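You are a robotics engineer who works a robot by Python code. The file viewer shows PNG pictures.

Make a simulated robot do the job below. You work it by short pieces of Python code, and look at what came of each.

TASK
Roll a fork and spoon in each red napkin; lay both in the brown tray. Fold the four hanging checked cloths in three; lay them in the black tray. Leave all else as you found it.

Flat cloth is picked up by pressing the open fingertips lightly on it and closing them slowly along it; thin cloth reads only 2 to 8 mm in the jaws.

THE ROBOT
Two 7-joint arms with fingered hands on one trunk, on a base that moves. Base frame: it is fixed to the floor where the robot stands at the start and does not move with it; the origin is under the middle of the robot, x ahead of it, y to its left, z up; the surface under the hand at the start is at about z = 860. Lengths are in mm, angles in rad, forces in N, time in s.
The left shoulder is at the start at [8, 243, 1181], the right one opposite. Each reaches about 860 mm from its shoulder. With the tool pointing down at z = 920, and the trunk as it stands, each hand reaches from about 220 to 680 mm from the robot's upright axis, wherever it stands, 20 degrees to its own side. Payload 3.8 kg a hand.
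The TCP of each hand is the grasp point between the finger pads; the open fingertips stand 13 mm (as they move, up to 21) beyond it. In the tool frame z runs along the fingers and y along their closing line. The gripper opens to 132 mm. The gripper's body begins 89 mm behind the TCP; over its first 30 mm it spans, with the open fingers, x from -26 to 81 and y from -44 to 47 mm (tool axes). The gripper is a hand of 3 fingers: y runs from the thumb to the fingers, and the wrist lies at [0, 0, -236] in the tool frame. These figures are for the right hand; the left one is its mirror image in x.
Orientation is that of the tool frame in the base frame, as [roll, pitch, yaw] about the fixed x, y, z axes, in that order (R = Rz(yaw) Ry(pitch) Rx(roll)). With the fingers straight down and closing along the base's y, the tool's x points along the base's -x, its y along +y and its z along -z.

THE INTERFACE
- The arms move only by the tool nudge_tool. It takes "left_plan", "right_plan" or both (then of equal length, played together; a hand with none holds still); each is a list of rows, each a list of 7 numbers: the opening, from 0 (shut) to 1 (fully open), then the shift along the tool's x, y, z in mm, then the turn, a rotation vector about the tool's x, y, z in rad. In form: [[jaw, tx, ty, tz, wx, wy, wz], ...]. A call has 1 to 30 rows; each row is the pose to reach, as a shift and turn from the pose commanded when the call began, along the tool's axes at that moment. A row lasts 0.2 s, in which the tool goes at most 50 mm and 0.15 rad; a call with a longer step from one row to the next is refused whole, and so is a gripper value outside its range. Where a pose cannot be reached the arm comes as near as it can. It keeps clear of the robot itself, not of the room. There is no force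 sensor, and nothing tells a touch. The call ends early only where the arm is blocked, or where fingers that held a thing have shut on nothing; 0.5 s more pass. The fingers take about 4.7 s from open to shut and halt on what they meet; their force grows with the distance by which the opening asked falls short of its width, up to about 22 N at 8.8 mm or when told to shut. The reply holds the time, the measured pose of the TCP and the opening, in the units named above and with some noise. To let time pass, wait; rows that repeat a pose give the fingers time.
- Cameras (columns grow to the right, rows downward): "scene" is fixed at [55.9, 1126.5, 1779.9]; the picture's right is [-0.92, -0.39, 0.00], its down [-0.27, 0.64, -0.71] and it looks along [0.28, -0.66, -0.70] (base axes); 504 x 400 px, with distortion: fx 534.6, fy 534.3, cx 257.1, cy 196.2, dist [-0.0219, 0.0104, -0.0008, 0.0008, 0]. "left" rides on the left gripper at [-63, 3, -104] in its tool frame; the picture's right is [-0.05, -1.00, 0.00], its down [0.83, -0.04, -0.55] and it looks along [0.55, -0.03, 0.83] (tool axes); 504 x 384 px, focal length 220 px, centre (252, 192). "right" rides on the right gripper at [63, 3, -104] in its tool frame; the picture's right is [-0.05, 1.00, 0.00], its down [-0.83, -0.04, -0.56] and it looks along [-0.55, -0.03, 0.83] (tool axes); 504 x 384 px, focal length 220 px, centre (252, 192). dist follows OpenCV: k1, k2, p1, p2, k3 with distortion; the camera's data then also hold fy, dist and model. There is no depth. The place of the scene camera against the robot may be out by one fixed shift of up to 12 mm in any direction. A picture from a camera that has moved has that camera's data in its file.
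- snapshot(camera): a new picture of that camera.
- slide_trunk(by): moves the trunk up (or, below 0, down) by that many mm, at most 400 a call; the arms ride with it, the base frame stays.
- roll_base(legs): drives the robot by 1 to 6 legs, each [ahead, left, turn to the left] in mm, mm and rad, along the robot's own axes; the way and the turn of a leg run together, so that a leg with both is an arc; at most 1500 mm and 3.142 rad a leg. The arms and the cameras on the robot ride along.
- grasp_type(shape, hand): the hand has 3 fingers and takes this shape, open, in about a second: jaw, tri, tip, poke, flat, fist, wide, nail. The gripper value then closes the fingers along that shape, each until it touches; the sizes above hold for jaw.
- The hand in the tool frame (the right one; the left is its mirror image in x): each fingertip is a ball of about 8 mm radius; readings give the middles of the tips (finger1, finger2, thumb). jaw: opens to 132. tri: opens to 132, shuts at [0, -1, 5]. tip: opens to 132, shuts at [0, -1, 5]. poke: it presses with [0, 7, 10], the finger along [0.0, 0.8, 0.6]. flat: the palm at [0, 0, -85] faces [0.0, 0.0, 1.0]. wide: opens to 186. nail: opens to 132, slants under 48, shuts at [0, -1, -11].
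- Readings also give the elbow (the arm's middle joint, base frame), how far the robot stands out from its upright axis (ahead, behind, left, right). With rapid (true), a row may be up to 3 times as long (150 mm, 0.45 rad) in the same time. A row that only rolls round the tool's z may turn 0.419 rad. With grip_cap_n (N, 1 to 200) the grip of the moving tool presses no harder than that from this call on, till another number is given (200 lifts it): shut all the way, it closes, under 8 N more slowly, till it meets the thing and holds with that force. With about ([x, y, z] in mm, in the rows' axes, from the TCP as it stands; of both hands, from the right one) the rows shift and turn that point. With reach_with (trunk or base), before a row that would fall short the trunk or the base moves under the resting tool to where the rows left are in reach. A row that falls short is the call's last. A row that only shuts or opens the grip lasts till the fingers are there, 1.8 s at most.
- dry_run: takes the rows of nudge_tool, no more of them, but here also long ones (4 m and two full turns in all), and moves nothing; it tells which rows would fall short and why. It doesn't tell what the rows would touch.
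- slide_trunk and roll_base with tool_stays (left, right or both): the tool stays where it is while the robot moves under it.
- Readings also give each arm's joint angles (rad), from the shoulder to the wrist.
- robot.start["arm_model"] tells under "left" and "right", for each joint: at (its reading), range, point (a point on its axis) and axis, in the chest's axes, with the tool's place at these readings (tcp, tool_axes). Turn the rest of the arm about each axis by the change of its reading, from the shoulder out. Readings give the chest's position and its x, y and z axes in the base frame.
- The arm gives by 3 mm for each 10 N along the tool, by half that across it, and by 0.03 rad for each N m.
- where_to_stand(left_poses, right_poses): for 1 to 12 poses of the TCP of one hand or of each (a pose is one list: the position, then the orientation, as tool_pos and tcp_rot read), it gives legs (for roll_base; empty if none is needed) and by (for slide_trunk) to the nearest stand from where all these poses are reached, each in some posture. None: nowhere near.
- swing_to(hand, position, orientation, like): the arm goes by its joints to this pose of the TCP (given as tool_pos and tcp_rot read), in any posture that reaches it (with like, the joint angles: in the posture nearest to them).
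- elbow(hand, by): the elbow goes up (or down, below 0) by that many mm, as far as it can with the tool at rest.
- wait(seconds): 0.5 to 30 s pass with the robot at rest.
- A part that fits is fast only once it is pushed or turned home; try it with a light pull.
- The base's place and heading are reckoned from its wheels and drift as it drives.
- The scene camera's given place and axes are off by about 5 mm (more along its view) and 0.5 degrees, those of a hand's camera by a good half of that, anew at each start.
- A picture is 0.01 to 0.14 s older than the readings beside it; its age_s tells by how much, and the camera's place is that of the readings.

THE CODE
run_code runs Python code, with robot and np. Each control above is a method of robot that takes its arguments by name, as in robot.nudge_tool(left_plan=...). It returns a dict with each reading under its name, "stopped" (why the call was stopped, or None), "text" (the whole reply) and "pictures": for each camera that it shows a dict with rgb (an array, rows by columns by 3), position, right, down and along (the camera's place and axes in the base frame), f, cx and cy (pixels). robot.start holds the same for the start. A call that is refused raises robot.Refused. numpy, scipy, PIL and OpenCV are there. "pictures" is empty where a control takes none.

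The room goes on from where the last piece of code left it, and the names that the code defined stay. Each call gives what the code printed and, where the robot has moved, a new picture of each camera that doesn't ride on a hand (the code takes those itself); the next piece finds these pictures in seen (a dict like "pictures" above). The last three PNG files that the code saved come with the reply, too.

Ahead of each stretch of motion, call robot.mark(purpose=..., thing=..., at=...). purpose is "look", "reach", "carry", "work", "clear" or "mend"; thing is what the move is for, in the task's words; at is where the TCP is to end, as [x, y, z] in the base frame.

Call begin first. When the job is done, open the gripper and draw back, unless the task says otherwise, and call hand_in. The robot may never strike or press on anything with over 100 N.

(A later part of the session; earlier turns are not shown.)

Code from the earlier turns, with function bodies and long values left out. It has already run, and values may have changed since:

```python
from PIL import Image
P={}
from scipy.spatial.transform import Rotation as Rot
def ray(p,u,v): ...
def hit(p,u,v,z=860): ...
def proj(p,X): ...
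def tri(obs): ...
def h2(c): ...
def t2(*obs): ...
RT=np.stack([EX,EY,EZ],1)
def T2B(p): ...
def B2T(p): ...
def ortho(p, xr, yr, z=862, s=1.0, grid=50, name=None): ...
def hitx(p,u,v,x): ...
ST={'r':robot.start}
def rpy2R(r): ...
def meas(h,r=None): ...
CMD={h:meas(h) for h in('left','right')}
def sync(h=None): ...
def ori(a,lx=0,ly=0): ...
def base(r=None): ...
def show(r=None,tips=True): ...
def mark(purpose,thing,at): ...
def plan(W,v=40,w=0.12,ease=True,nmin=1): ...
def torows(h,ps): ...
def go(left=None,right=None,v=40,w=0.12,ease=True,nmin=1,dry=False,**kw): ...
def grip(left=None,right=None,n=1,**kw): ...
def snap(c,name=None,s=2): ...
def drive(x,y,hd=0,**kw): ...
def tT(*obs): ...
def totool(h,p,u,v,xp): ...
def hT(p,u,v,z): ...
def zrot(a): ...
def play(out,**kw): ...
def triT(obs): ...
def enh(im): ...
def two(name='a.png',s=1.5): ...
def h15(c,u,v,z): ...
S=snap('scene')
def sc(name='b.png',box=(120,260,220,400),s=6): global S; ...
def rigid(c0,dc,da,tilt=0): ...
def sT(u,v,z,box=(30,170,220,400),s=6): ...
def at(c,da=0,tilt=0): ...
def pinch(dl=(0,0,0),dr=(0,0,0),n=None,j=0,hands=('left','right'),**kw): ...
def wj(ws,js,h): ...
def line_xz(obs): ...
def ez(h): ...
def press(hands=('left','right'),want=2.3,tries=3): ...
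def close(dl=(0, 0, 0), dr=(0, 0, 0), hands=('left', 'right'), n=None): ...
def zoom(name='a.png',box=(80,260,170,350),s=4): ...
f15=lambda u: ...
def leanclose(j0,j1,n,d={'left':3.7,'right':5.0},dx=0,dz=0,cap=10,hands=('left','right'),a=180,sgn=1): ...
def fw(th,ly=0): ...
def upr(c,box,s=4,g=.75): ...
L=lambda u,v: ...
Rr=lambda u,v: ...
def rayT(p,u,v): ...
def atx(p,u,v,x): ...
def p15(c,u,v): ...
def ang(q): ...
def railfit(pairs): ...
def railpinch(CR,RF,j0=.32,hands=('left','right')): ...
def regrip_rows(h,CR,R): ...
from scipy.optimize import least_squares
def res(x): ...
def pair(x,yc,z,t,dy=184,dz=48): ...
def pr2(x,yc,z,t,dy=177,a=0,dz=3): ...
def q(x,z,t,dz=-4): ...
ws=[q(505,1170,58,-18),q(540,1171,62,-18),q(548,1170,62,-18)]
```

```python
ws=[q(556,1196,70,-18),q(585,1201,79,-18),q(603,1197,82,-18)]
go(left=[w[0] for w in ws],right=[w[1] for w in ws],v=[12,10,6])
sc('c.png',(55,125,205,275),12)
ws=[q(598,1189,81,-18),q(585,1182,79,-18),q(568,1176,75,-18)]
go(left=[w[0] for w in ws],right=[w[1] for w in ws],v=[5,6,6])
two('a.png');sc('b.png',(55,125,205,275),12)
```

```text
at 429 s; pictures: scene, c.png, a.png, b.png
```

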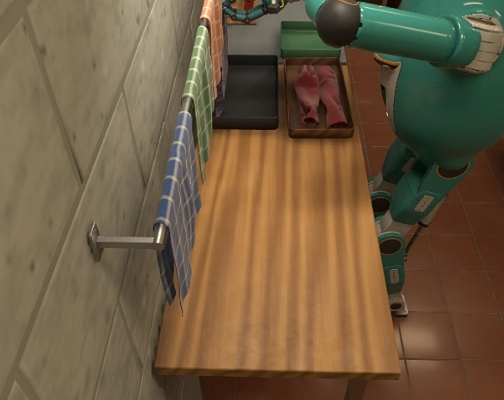

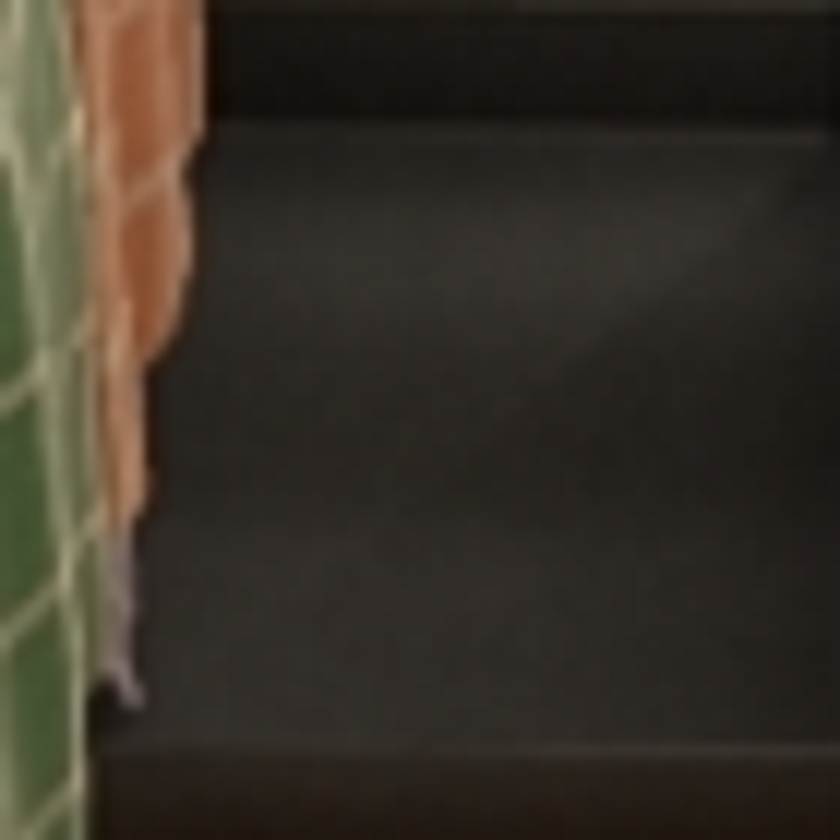

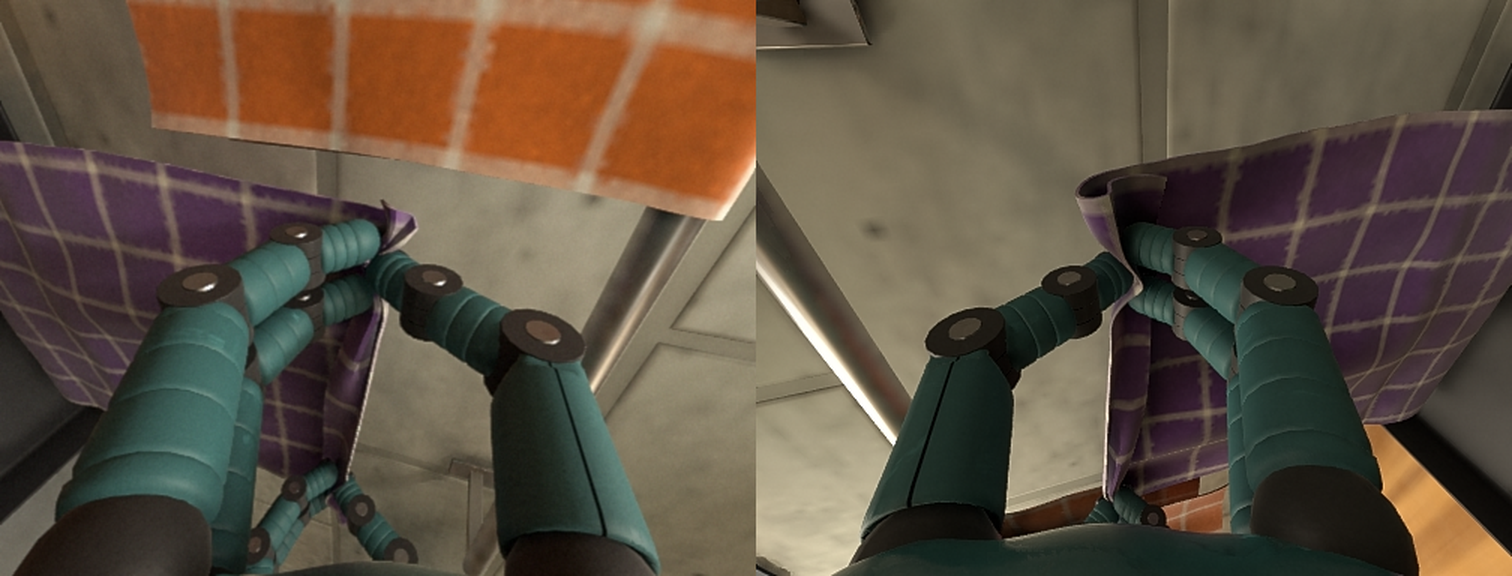

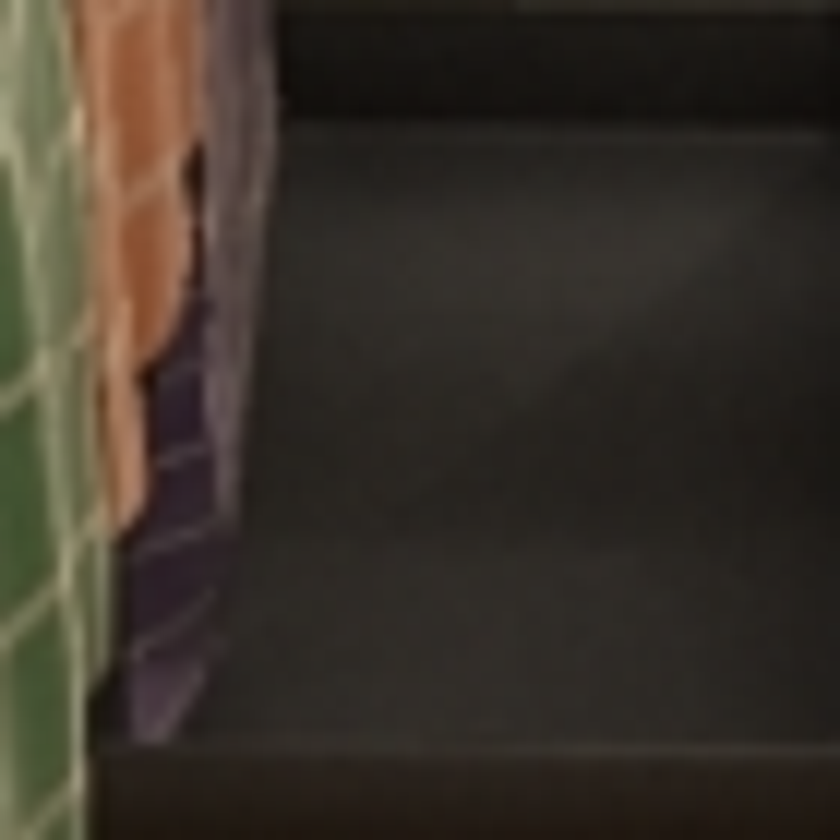

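```python
mark('work','purple checked cloth',(600,-328,940))
ws=[q(540,1166,66,-18),q(498,1126,53,-18),q(449,1071,38,-18)]
go(left=[w[0] for w in ws],right=[w[1] for w in ws],v=[10,16,16])
sc('c.png',(45,125,205,285),10);two('a.png')
ws=[q(470,1064,37,-18),q(500,1040,35,-18),q(550,991,31,-18),q(598,942,26,-18)]
go(left=[w[0] for w in ws],right=[w[1] for w in ws],v=[10,14,16,16])
show(tips=False);two('a.png');sc('b.png',(45,125,205,285),10)
```

```text
left [ 598.5 -239.7  950.9] err [ 0.5 -0.2 -0.1] 0.2 gap 6.1 q [1.61, 0.53, -1.36, 1.36, -1.99, 1.3, 1.23] elb [ 347.7   18.5 1193.8]
right [ 598.5 -415.2  932.4] err [ 0.5  1.3 -0.6] 0.4 gap 6.8 q [1.68, 0.89, -1.66, 1.57, 1.29, -1.01, -1.97] elb [ 314.9 -632.6 1241.2]
t 435.6 base [1.48, -256.311, 0.0] chest [ -16.5 -256.5 1184.2]
at 436 s; pictures: scene, c.png, a.png, b.png
```

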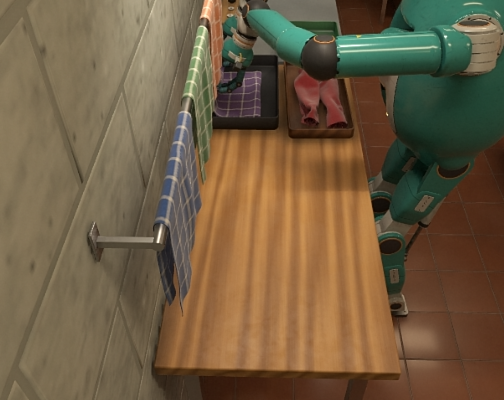

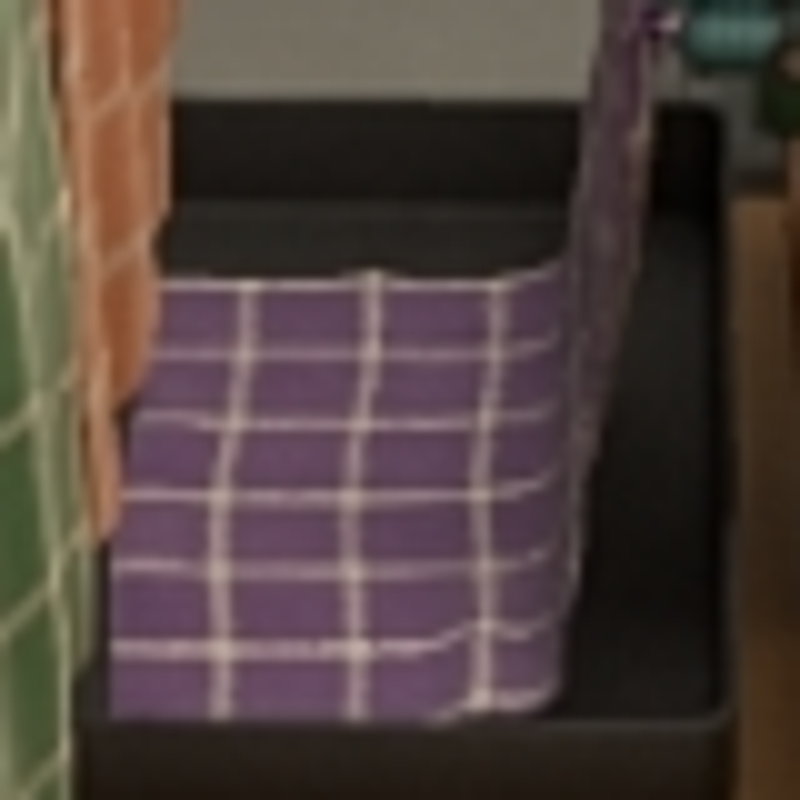

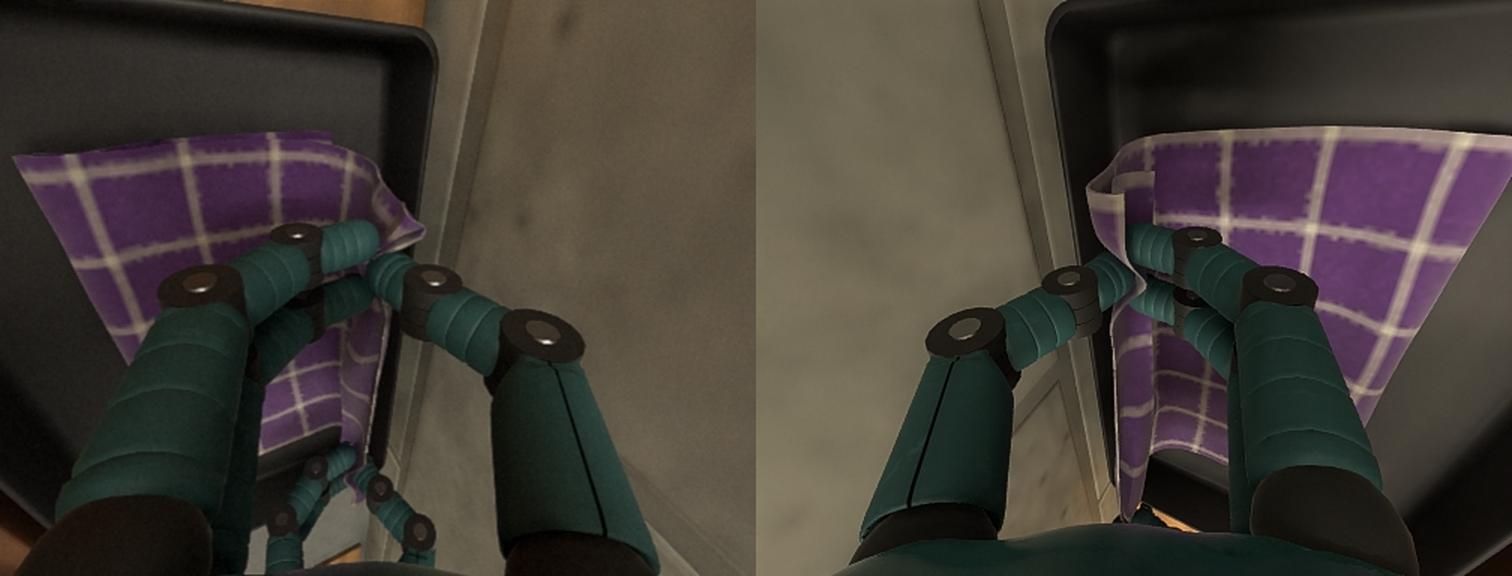

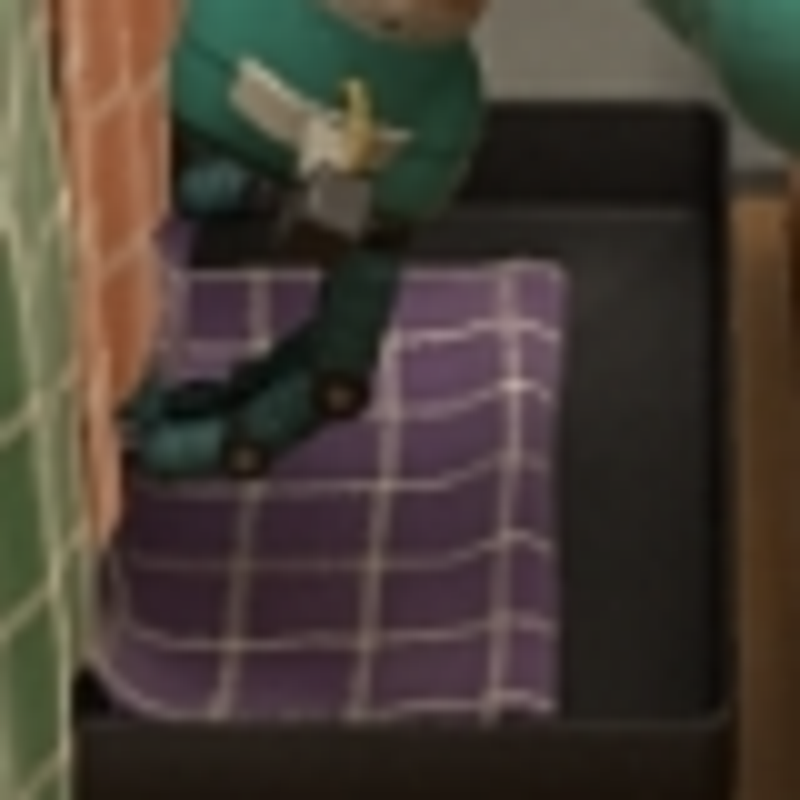

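```python
for c,u,v,z in [('left',12,156,865),('left',125,360,865),('left',330,131,861),('left',72,154,866),('left',183,138,864),('left',272,133,864),('left',345,150,875),('right',1465,270,870),('right',1365,425,870),('right',1467,135,870),('right',1330,127,868),('right',1226,131,868)]: print(c,u,v,h15(c,u,v,z))
```

```text
left 12 156 [ 485.1 -211.9  865. ]
left 125 360 [ 486.7 -320.4  865. ]
left 330 131 [ 611.9 -206.3  861. ]
left 72 154 [ 503.2 -211.8  866. ]
left 183 138 [ 543.2 -207.4  864. ]
left 272 133 [ 581.5 -206.1  864. ]
left 345 150 [ 614.8 -213.   875. ]
right 1465 270 [ 487.5 -405.6  870. ]
right 1365 425 [ 491.2 -303.   870. ]
right 1467 135 [ 505.8 -453.5  870. ]
right 1330 127 [ 546.5 -455.   868. ]
right 1226 131 [ 585.6 -452.9  868. ]
at 436 s; pictures: none, as the robot has not moved
```

```python
mark('work','purple checked cloth',(542,-328,883))
YL,YR=-239.5,-416.5
Lp=[(606,943,22),(598,934,18),(572,914,11),(548,896,5),(533,886,1),(532,881,0)]
Rp=[(606,925,22),(599,917,18),(580,903,11),(563,893,5),(553,888,1),(552,885.5,0)]
go(left=[((x,YL,z),fw(t),0) for x,z,t in Lp],right=[((x,YR,z),fw(t),0) for x,z,t in Rp],v=[8,8,12,10,7,3],w=.07)
show(tips=False);two('a.png')
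```

```text
left [ 532.3 -240.2  880.9] err [ 0.3 -0.7 -0.1] 0.1 gap 5.9 q [1.51, 0.42, -1.31, 1.11, -1.66, 1.46, 0.99] elb [ 345.9   -7.4 1154. ]
right [ 552.5 -415.3  884.9] err [ 0.5  1.2 -0.6] 0.3 gap 6.3 q [1.61, 0.74, -1.61, 1.24, 1.74, -1.26, -2.35] elb [ 331.4 -595.9 1207. ]
t 439.0 base [1.48, -256.311, 0.0] chest [ -16.8 -256.6 1184.5]
at 439 s; pictures: scene, a.png
```

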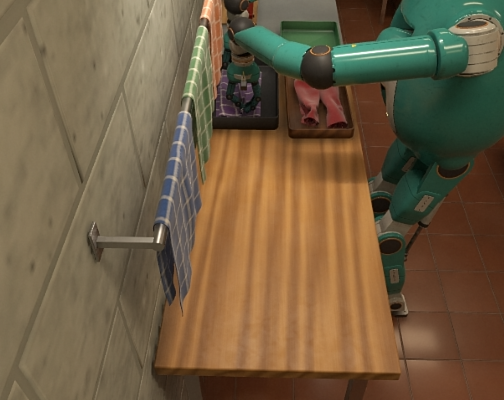

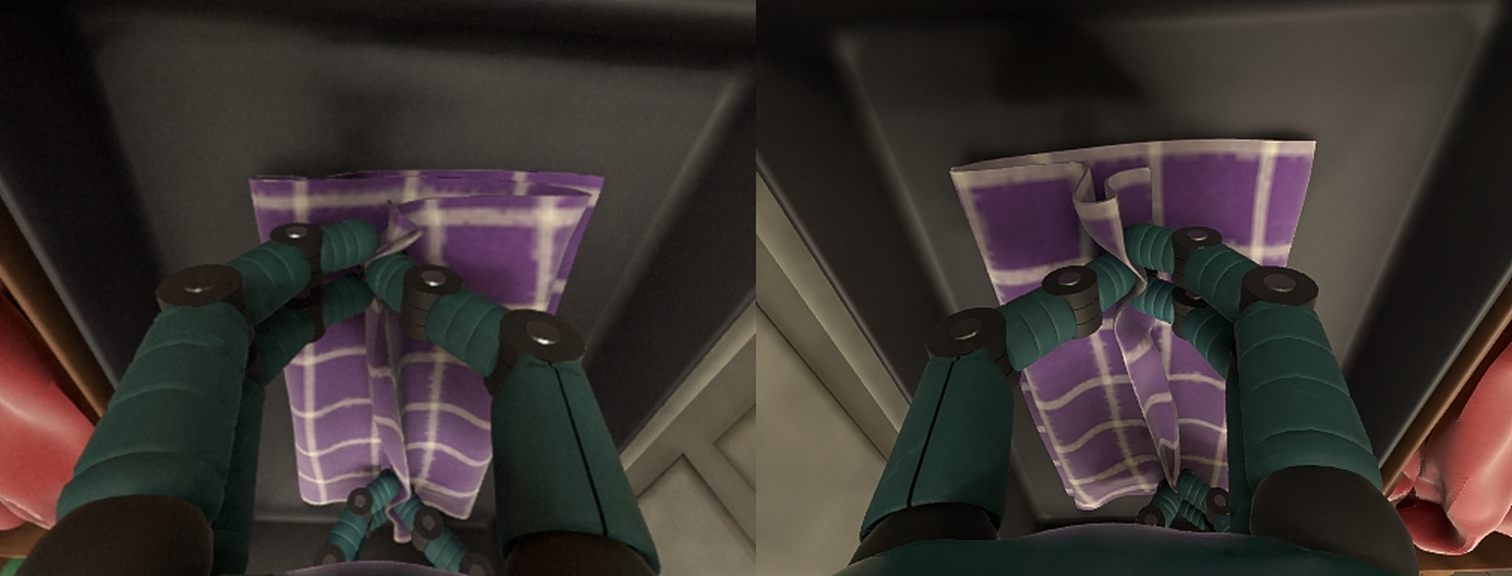

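```python
go(left=[((532,YL,877),fw(0),0)],right=[((552,YR,881.5),fw(0),0)],v=3)
print(ez('left'),ez('right'))
```

```text
1.0 -0.10000000000002274
at 440 s; pictures: scene
```

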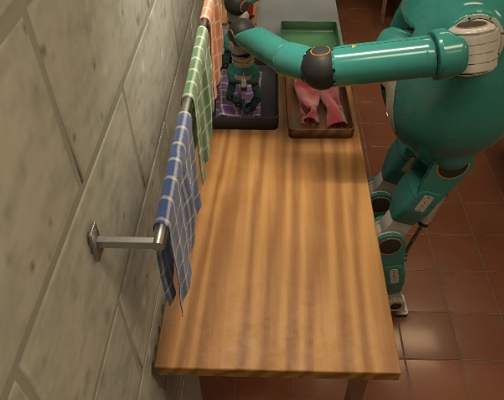

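```python
o={'left':[],'right':[]}
for j in [.06,.09,.125,.16,.195,.23,.265,.3,.32]:
    g=max(0,132*j-6);f=min(1,g/15)
    o['left'].append((np.array([532-g/2,YL,877+1.3*f]),fw(0),j));o['right'].append((np.array([552-g/2,YR,881.5+1.0*f]),fw(0),j))
r=play(o);show(tips=False);two('a.png')
```

```text
left [ 513.2 -239.5  877.6] err [-0.7  0.  -0.7] 0.1 gap 41.9 q [1.5, 0.46, -1.32, 1.23, -1.67, 1.45, 1.07] elb [ 345.6    5.4 1152. ]
right [ 534.4 -415.9  882.1] err [ 0.5  0.6 -0.4] 0.3 gap 40.9 q [1.6, 0.78, -1.62, 1.34, 1.72, -1.25, -2.29] elb [ 327.1 -609.5 1209. ]
t 443.0 base [1.48, -256.311, 0.0] chest [ -16.8 -256.6 1184.4]
at 443 s; pictures: scene, a.png
```

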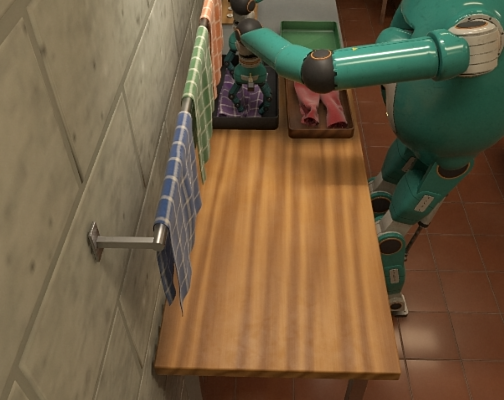

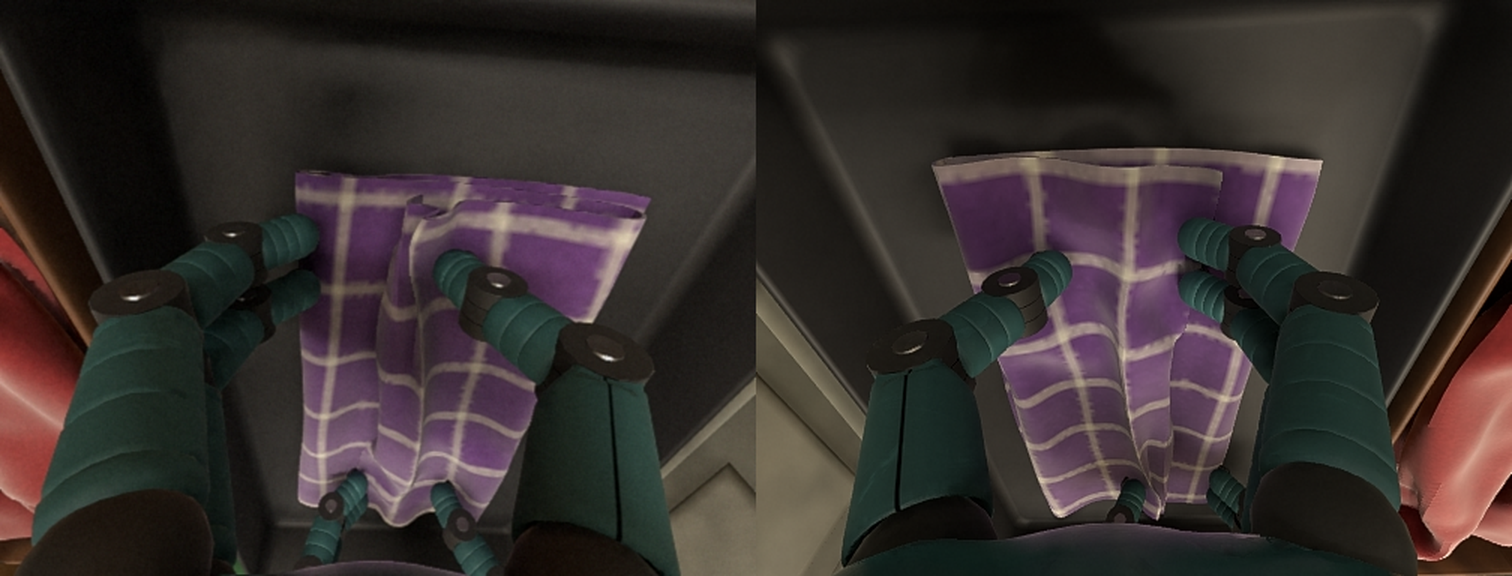

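```python
a=ortho(P['left'],(450,640),(-480,-180),z=866,s=2.5);b=ortho(P['right'],(450,640),(-480,-180),z=871,s=2.5)
Image.fromarray(np.hstack([a,b])).save('b.png');zoom('c.png',(95,345,190,370),4)
```

```text
at 443 s; pictures: b.png, c.png
```

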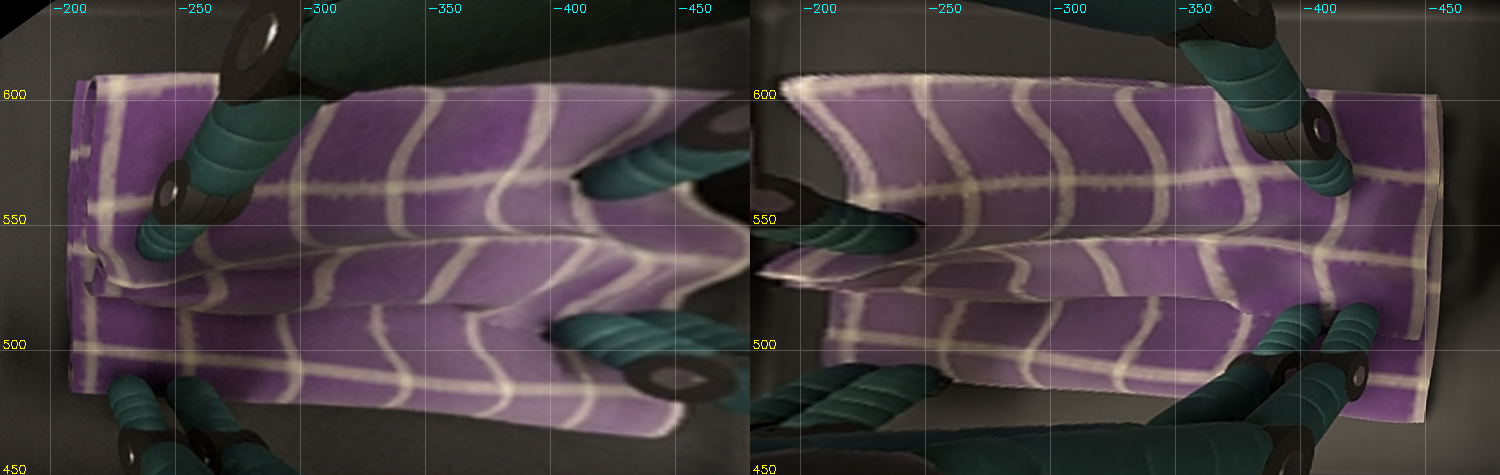

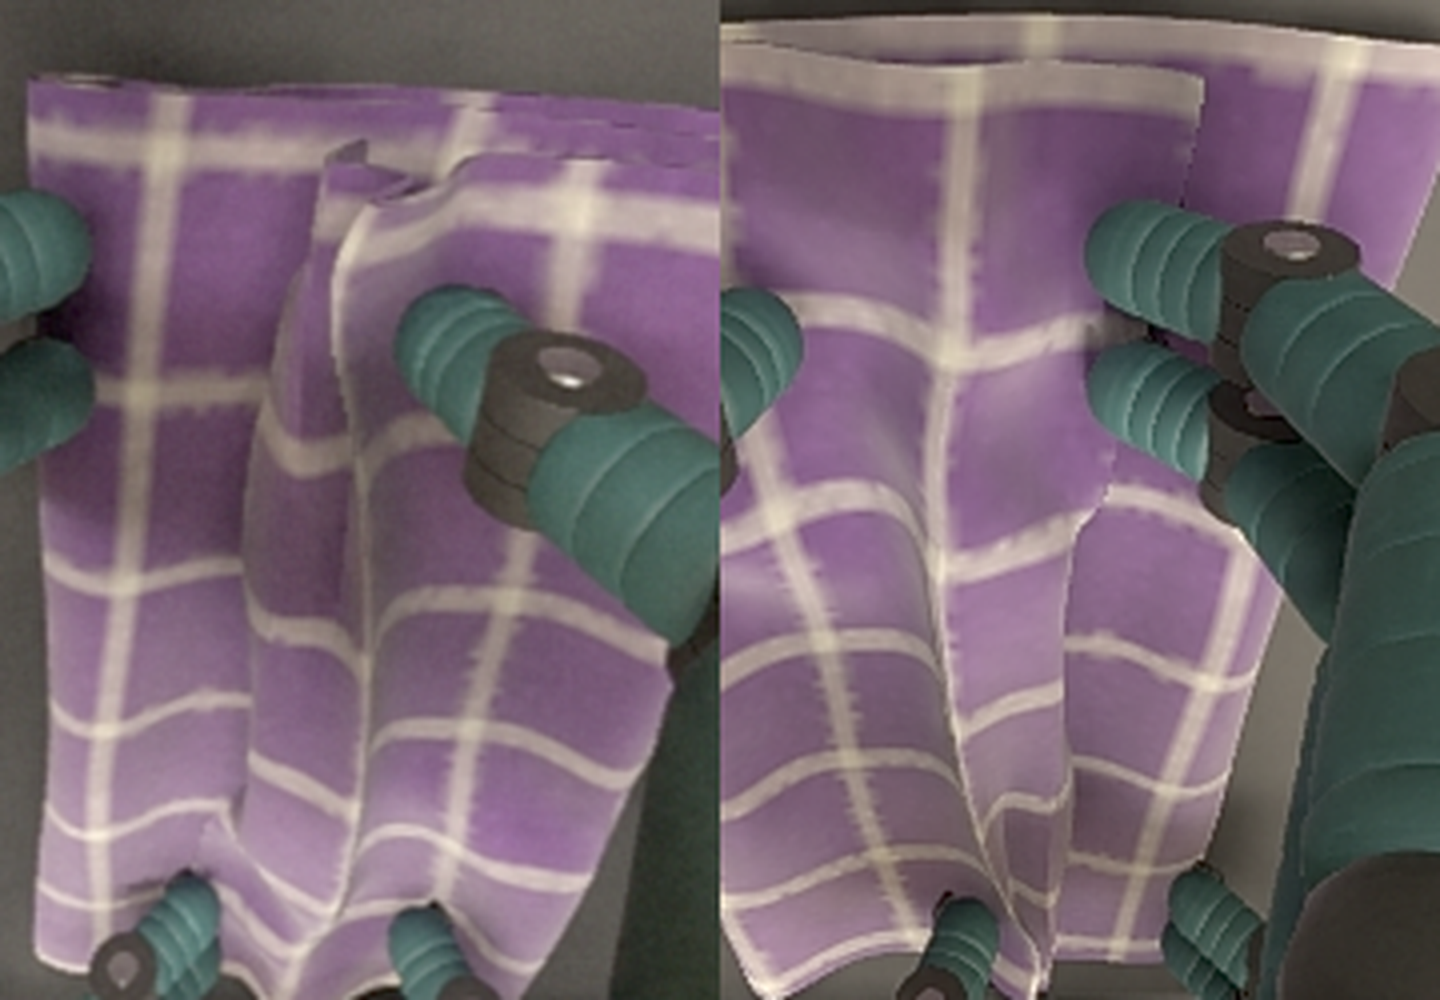

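```python
YLo,YRo=3,-184
for th in (110,120):
    r=go(left=[((505,-235,960),fw(5),.2),((490,-130,1040),fw(55),.3),((520,YLo,1085),fw(th),.33),((585,YLo,1115),fw(th),.33)],right=[((525,-416,965),fw(5),.3),((490,-315,1040),fw(55),.3),((520,YRo,1085),fw(th),.33),((585,YRo,1115),fw(th),.33)],dry=True)
```

```text
21 rows; left hand would fall short: row 13, 14, 15, 16, 17, 18, 19, 20, 21 (row 13: joint 5 at its end (1 is at the shoulder); short by 20.0 mm and 0.105 rad; another posture of the arm reaches the last pose; with reach_with the robot looks for a place from which the rows are in reach)
left fingertips at the last pose, as now bent (base frame): [[554.0, 233.0, 1088.0], [563.0, 211.0, 1088.0], [539.0, 214.0, 1143.0]]
right fingertips at the last pose, as now bent (base frame): [[631.0, 38.0, 1087.0], [622.0, 60.0, 1087.0], [607.0, 42.0, 1142.0]]
22 rows; left hand would fall short: row 13, 14, 15, 16, 17, 18, 19, 20, 21, 22 (row 13: joint 3, 5 at its end (1 is at the shoulder); short by 16.0 mm and 0.105 rad; another posture of the arm reaches the last pose; with reach_with the robot looks for a place from which the rows are in reach)
left fingertips at the last pose, as now bent (base frame): [[558.0, 235.0, 1090.0], [567.0, 212.0, 1090.0], [534.0, 213.0, 1141.0]]
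right fingertips at the last pose, as now bent (base frame): [[635.0, 40.0, 1090.0], [626.0, 62.0, 1090.0], [603.0, 40.0, 1141.0]]
at 443 s; pictures: scene
```

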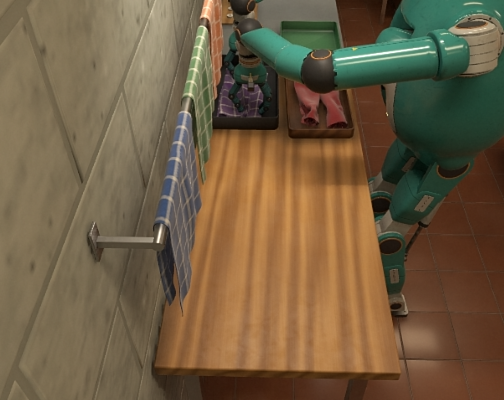

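```python
AM=robot.start['arm_model']
def chestT(r=None):
    r=r or ST['r'];return B2T(r['chest position']),RT.T@np.array(r['chest axes']).T
def fk(h,q,ch=None):
    m=AM[h];cp,cR=ch or chestT();Rm=np.eye(3);t=np.zeros(3);pts=[]
    for i in range(7):
        a=np.array(m['axis'][i],float);a/=np.linalg.norm(a);p=np.array(m['point'][i],float)
        pts.append(cp+cR@(Rm@p+t))
        Q=Rot.from_rotvec(a*(q[i]-m['at'][i])).as_matrix();t=t+Rm@(p-Q@p);Rm=Rm@Q
    return cp+cR@(Rm@np.array(m['tcp'])+t),cR@Rm@np.array(m['tool_axes']).T,pts
for h in CMD:
    p,R,pts=fk(h,ST['r'][h+'_joint angles']);print(p,meas(h)[0],np.degrees(Rot.from_matrix(R.T@meas(h)[1]).magnitude()),pts[3],B2T(ST['r'][h+'_elbow']),pts[1])
def ik(h,p,R,q0,ez_=None,ch=None):
    def f(q):
        pp,RR,pts=fk(h,q,ch);r=list(pp-p)+list(300*Rot.from_matrix(RR.T@R).as_rotvec())
        r+=[pts[3][2]-ez_] if ez_ is not None else list(2*(q-q0))
        return r
    s=least_squares(f,q0);return s.x,s.cost,fk(h,s.x,ch)[2][3]
for h,y in(('left',YLo),('right',YRo)):
    for th in(110,120):
        q0=np.array(ST['r'][h+'_joint angles'])
        for e in(1150,1100,1050,1000,960):
            q,c,el=ik(h,np.array([585,y,1115]),fw(th),q0,e);q0=q;print(h,th,e,[round(x,2) for x in q],round(c,1),el)
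```

```text
[ 514.3 -239.2  877.9] [ 513.2 -239.5  877.6] 0.14908088856543797 [ 345.5    5.6 1151.8] [ 345.6    5.4 1152. ] [  25.9  -19.4 1197.7]
[ 534.5 -416.5  881.4] [ 534.4 -415.9  882.1] 0.1413040140979356 [ 327.1 -609.7 1208.9] [ 327.1 -609.5 1209. ] [  25.1 -493.4 1199.7]
left 110 1150 [np.float64(1.11), np.float64(1.22), np.float64(-1.4), np.float64(2.04), np.float64(-3.95), np.float64(1.31), np.float64(2.09)] 0.0 [ 218.3  237.9 1150. ]
left 110 1100 [np.float64(0.86), np.float64(1.16), np.float64(-1.07), np.float64(2.04), np.float64(-4.0), np.float64(1.17), np.float64(1.95)] 0.0 [ 195.3  241.9 1100. ]
left 110 1050 [np.float64(0.66), np.float64(1.05), np.float64(-0.8), np.float64(2.03), np.float64(-4.03), np.float64(1.02), np.float64(1.81)] 0.0 [ 173.5  234.1 1050. ]
left 110 1000 [np.float64(0.52), np.float64(0.9), np.float64(-0.57), np.float64(2.02), np.float64(-4.04), np.float64(0.86), np.float64(1.65)] 0.0 [ 152.8  213.2 1000. ]
left 110 960 [np.float64(0.43), np.float64(0.75), np.float64(-0.4), np.float64(2.02), np.float64(-4.02), np.float64(0.71), np.float64(1.49)] 0.0 [137.1 184.7 960. ]
left 120 1150 [np.float64(1.2), np.float64(1.14), np.float64(-1.59), np.float64(1.91), np.float64(-4.12), np.float64(1.48), np.float64(2.24)] 0.0 [ 240.9  219.  1150. ]
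left 120 1100 [np.float64(0.94), np.float64(1.11), np.float64(-1.24), np.float64(1.91), np.float64(-4.22), np.float64(1.3), np.float64(2.13)] 0.0 [ 213.3  228.8 1100. ]
left 120 1050 [np.float64(0.72), np.float64(1.02), np.float64(-0.94), np.float64(1.9), np.float64(-4.3), np.float64(1.12), np.float64(2.04)] 0.0 [ 187.   225.1 1050. ]
left 120 1000 [np.float64(0.56), np.float64(0.89), np.float64(-0.68), np.float64(1.89), np.float64(-4.39), np.float64(0.92), np.float64(1.95)] 0.0 [ 162.   207.5 1000. ]
left 120 960 [np.float64(0.45), np.float64(0.74), np.float64(-0.49), np.float64(1.89), np.float64(-4.46), np.float64(0.74), np.float64(1.88)] 0.0 [142.7 181.1 960. ]
right 110 1150 [np.float64(1.57), np.float64(0.27), np.float64(-1.66), np.float64(1.54), np.float64(-0.43), np.float64(-1.73), np.float64(-1.21)] 0.0 [ 343.2 -459.  1150. ]
right 110 1100 [np.float64(1.4), np.float64(0.27), np.float64(-1.46), np.float64(1.54), np.float64(-0.63), np.float64(-1.63), np.float64(-1.39)] 0.0 [ 333.  -474.1 1100. ]
right 110 1050 [np.float64(1.23), np.float64(0.23), np.float64(-1.26), np.float64(1.53), np.float64(-0.81), np.float64(-1.5), np.float64(-1.54)] 0.0 [ 313.2 -478.4 1050. ]
right 110 1000 [np.float64(1.05), np.float64(0.15), np.float64(-1.05), np.float64(1.53), np.float64(-0.99), np.float64(-1.33), np.float64(-1.67)] 0.0 [ 282.2 -469.9 1000. ]
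right 110 960 [np.float64(0.89), np.float64(0.03), np.float64(-0.86), np.float64(1.52), np.float64(-1.16), np.float64(-1.13), np.float64(-1.78)] 0.0 [ 244.3 -448.3  960. ]
right 120 1150 [np.float64(1.6), np.float64(0.21), np.float64(-1.81), np.float64(1.4), np.float64(-0.5), np.float64(-1.8), np.float64(-1.08)] 0.0 [ 340.2 -437.7 1150. ]
right 120 1100 [np.float64(1.42), np.float64(0.23), np.float64(-1.58), np.float64(1.4), np.float64(-0.75), np.float64(-1.68), np.float64(-1.25)] 0.0 [ 331.7 -460.4 1100. ]
right 120 1050 [np.float64(1.24), np.float64(0.21), np.float64(-1.35), np.float64(1.4), np.float64(-0.98), np.float64(-1.52), np.float64(-1.38)] 0.0 [ 312.6 -470.4 1050. ]
right 120 1000 [np.float64(1.06), np.float64(0.14), np.float64(-1.11), np.float64(1.39), np.float64(-1.2), np.float64(-1.32), np.float64(-1.48)] 0.0 [ 281.8 -466.3 1000. ]
right 120 960 [np.float64(0.89), np.float64(0.03), np.float64(-0.89), np.float64(1.39), np.float64(-1.42), np.float64(-1.11), np.float64(-1.54)] 0.0 [ 244.1 -447.6  960. ]
at 443 s; pictures: none, as the robot has not moved
```

```python
np.set_printoptions(precision=2,suppress=True)
qn=np.array(ST['r']['left_joint angles'])
for S1,t1,E in [((470,-170,1010),25,(490,3,1080)),((430,-60,1040),40,(470,3,1080)),((420,-30,1050),50,(450,3,1080))]:
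    q1,c,el=ik('left',np.array(S1,float),fw(t1),qn);q2,c2,el2=ik('left',np.array(E,float),fw(110),np.array([0.86,1.16,-1.07,2.04,-0.86,-1.17,-1.19]),1100)
    print(q1,el,q2,el2,round(c2,1))
    for f in np.linspace(0,1,7):
        p,R,pts=fk('left',q1+(q2-q1)*f);print('   ',p.round(),R[:,2],pts[5].round())
```

```text
[ 1.55  0.88 -1.2   2.04 -1.94  1.55  1.49] [ 315.68  124.04 1216.21] [ 0.74  1.25 -1.22  2.28 -1.01 -1.4  -1.19] [ 159.5   262.95 1100.  ] 0.0
    [ 470. -170. 1010.] [ 0.42  0.   -0.91] [ 370. -170. 1224.]
    [ 422. -245.  975.] [ 0.21 -0.45 -0.87] [ 371. -138. 1180.]
    [ 389. -297.  999.] [ 0.11 -0.81 -0.58] [ 364. -107. 1137.]
    [ 397. -304. 1054.] [ 0.2  -0.96 -0.18] [ 350.  -77. 1096.]
    [ 441. -252. 1100.] [ 0.48 -0.86  0.17] [ 328.  -48. 1059.]
    [ 486. -142. 1109.] [ 0.79 -0.51  0.35] [ 300.  -21. 1026.]
    [ 490.    3. 1080.] [ 0.94 -0.    0.34] [268.   3. 999.]
[ 1.37  1.3  -1.07  2.48 -2.16  1.5   1.52] [ 225.22  234.42 1224.04] [ 0.71  1.27 -1.23  2.34 -1.05 -1.43 -1.21] [ 150.58  267.3  1100.  ] 0.0
    [ 430.  -60. 1040.] [ 0.64  0.   -0.77] [ 278.  -60. 1221.]
    [ 376. -155.  994.] [ 0.38 -0.44 -0.81] [ 286.  -51. 1186.]
    [ 331. -230. 1013.] [ 0.18 -0.8  -0.57] [ 290.  -41. 1148.]
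    [ 333. -259. 1072.] [ 0.19 -0.97 -0.16] [ 288.  -30. 1110.]
    [ 384. -225. 1122.] [ 0.44 -0.87  0.21] [ 280.  -19. 1072.]
    [ 447. -131. 1126.] [ 0.76 -0.52  0.38] [ 267.   -8. 1035.]
    [ 470.    3. 1080.] [ 0.94 -0.    0.34] [248.   3. 999.]
[ 1.25  1.45 -1.05  2.63 -2.39  1.45  1.58] [ 182.43  262.77 1225.87] [ 0.67  1.28 -1.24  2.4  -1.08 -1.46 -1.23] [ 141.93  271.21 1100.  ] 0.0
    [ 420.  -30. 1050.] [ 0.77  0.   -0.64] [ 239.  -30. 1202.]
    [ 362. -129.  992.] [ 0.48 -0.44 -0.76] [ 249.  -25. 1172.]
    [ 306. -209. 1007.] [ 0.22 -0.8  -0.56] [ 255.  -20. 1139.]
    [ 299. -244. 1069.] [ 0.18 -0.97 -0.15] [ 256.  -14. 1105.]
    [ 349. -217. 1126.] [ 0.41 -0.88  0.24] [ 252.   -9. 1070.]
    [ 419. -127. 1132.] [ 0.74 -0.53  0.41] [ 242.   -3. 1034.]
    [ 450.    3. 1080.] [ 0.94 -0.    0.34] [228.   3. 999.]
at 443 s; pictures: none, as the robot has not moved
```

```python
mark('clear','purple checked cloth',(480,-320,1020))
o={'left':[],'right':[]}
for xl,zl,j,zr in [(513.5,882,.3,886),(511,882.5,.26,890),(508,883,.22,896),(505,883.5,.18,903),(502,884.5,.14,911),(499,888,.12,920)]:
    o['left'].append((np.array([xl,YL,zl]),fw(0),j));o['right'].append((np.array([534,YR,zr]),fw(0),.32))
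play(o)
go(left=[((497,-238,915),fw(2),.16),((485,-225,970),fw(14),.26),((470,-195,1010),fw(25),.33)],right=[((530,-418,950),fw(5),.32),((510,-430,1005),fw(20),.33),((490,-440,1040),fw(35),.33)],v=[18,28,28])
show(tips=False);two('a.png');sc('b.png',(45,135,205,285),10)
```

```text
left [ 470.5 -194.7 1009.4] err [ 0.5  0.3 -0.6] 0.5 gap 42.7 q [1.65, 0.82, -1.29, 1.99, -1.9, 1.5, 1.53] elb [ 325.19  101.33 1235.9 ]
right [ 491.71 -438.76 1039.1 ] err [ 1.71  1.24 -0.9 ] 0.4 gap 42.1 q [1.84, 1.24, -1.6, 2.19, 1.16, -1.18, -1.66] elb [ 244.61 -708.07 1305.1 ]
t 447.5 base [1.48, -256.311, 0.0] chest [ -16.23 -256.57 1184.1 ]
at 448 s; pictures: scene, a.png, b.png
```

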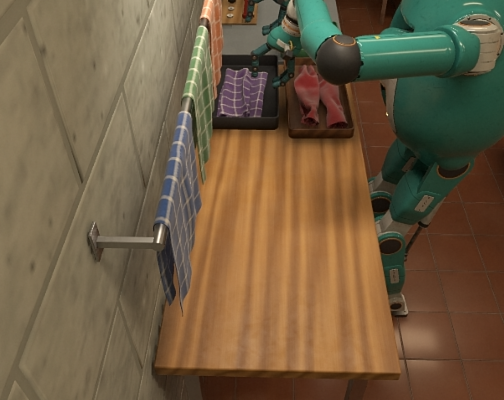

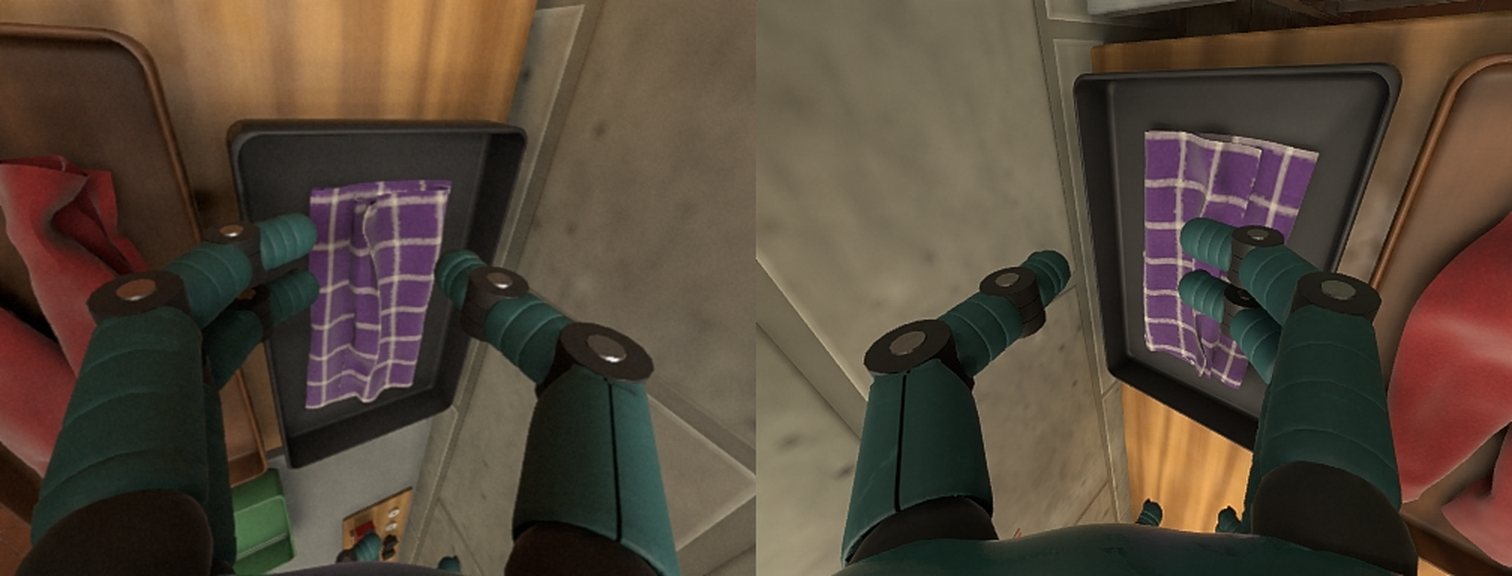

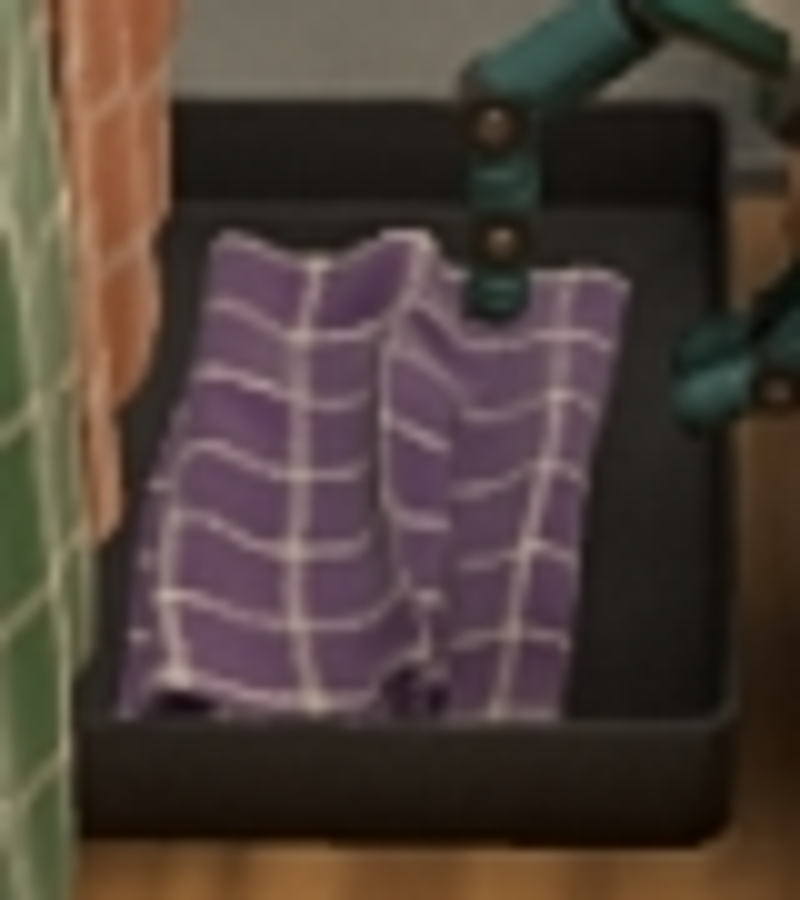

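```python
Image.fromarray(np.hstack([upr('left',(110,280,190,310),6,.6),upr('right',(80,250,250,385),6,.6)])).save('a.png')
a=ortho(P['left'],(450,640),(-480,-180),z=866,s=2.5);b=ortho(P['right'],(450,640),(-480,-180),z=871,s=2.5)
Image.fromarray(np.hstack([a,b])).save('b.png')
```

```text
at 448 s; pictures: a.png, b.png
```

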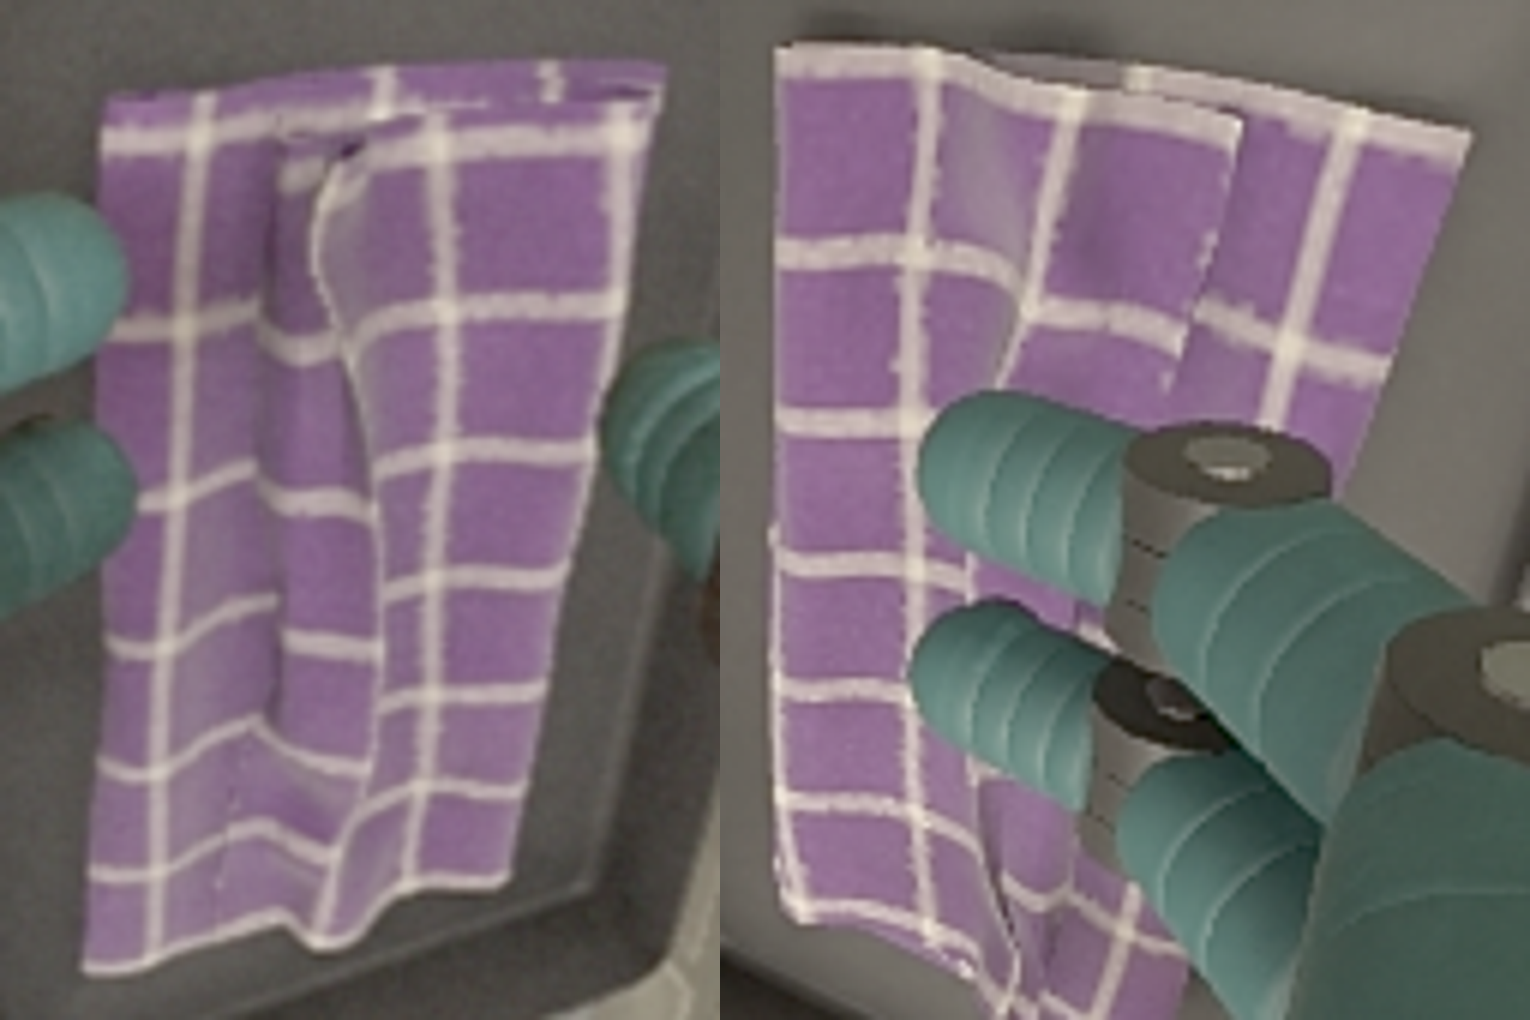

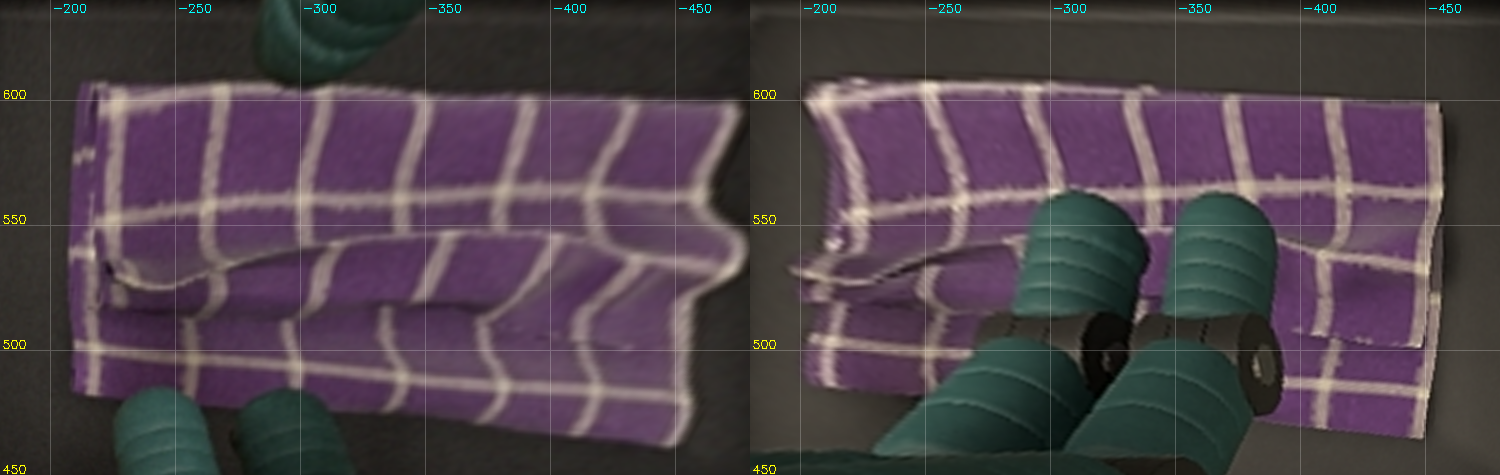

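```python
mark('mend','purple checked cloth',(546,-337,880))
RL=ori(180,1.2);RR=ori(180,2)
go(left=[((525,-255,945),fw(6),.28),((549.5,-270,905),RL,.26),((549.5,-270,884),RL,.26)],right=[((528,-412,955),fw(8),.35),((543.5,-405,910),RR,.355),((543.5,-405,889),RR,.355)],v=[30,20,8])
b0={h:ez(h) for h in CMD};print(b0)
go(left=[((549.5,-270,876.3-b0['left']),RL,.26)],right=[((543.5,-405,881-b0['right']),RR,.355)],v=3)
print({h:(ez(h)-b0[h],meas(h)[0]) for h in CMD});zoom('c.png',(95,345,170,350),4)
```

```text
{'left': np.float64(-0.7000000000000455), 'right': np.float64(-1.2000000000000455)}
{'left': (np.float64(0.40000000000009095), array([ 548.87, -269.88,  876.7 ])), 'right': (np.float64(0.2999999999999545), array([ 543.98, -404.04,  881.3 ]))}
at 452 s; pictures: scene, c.png
```

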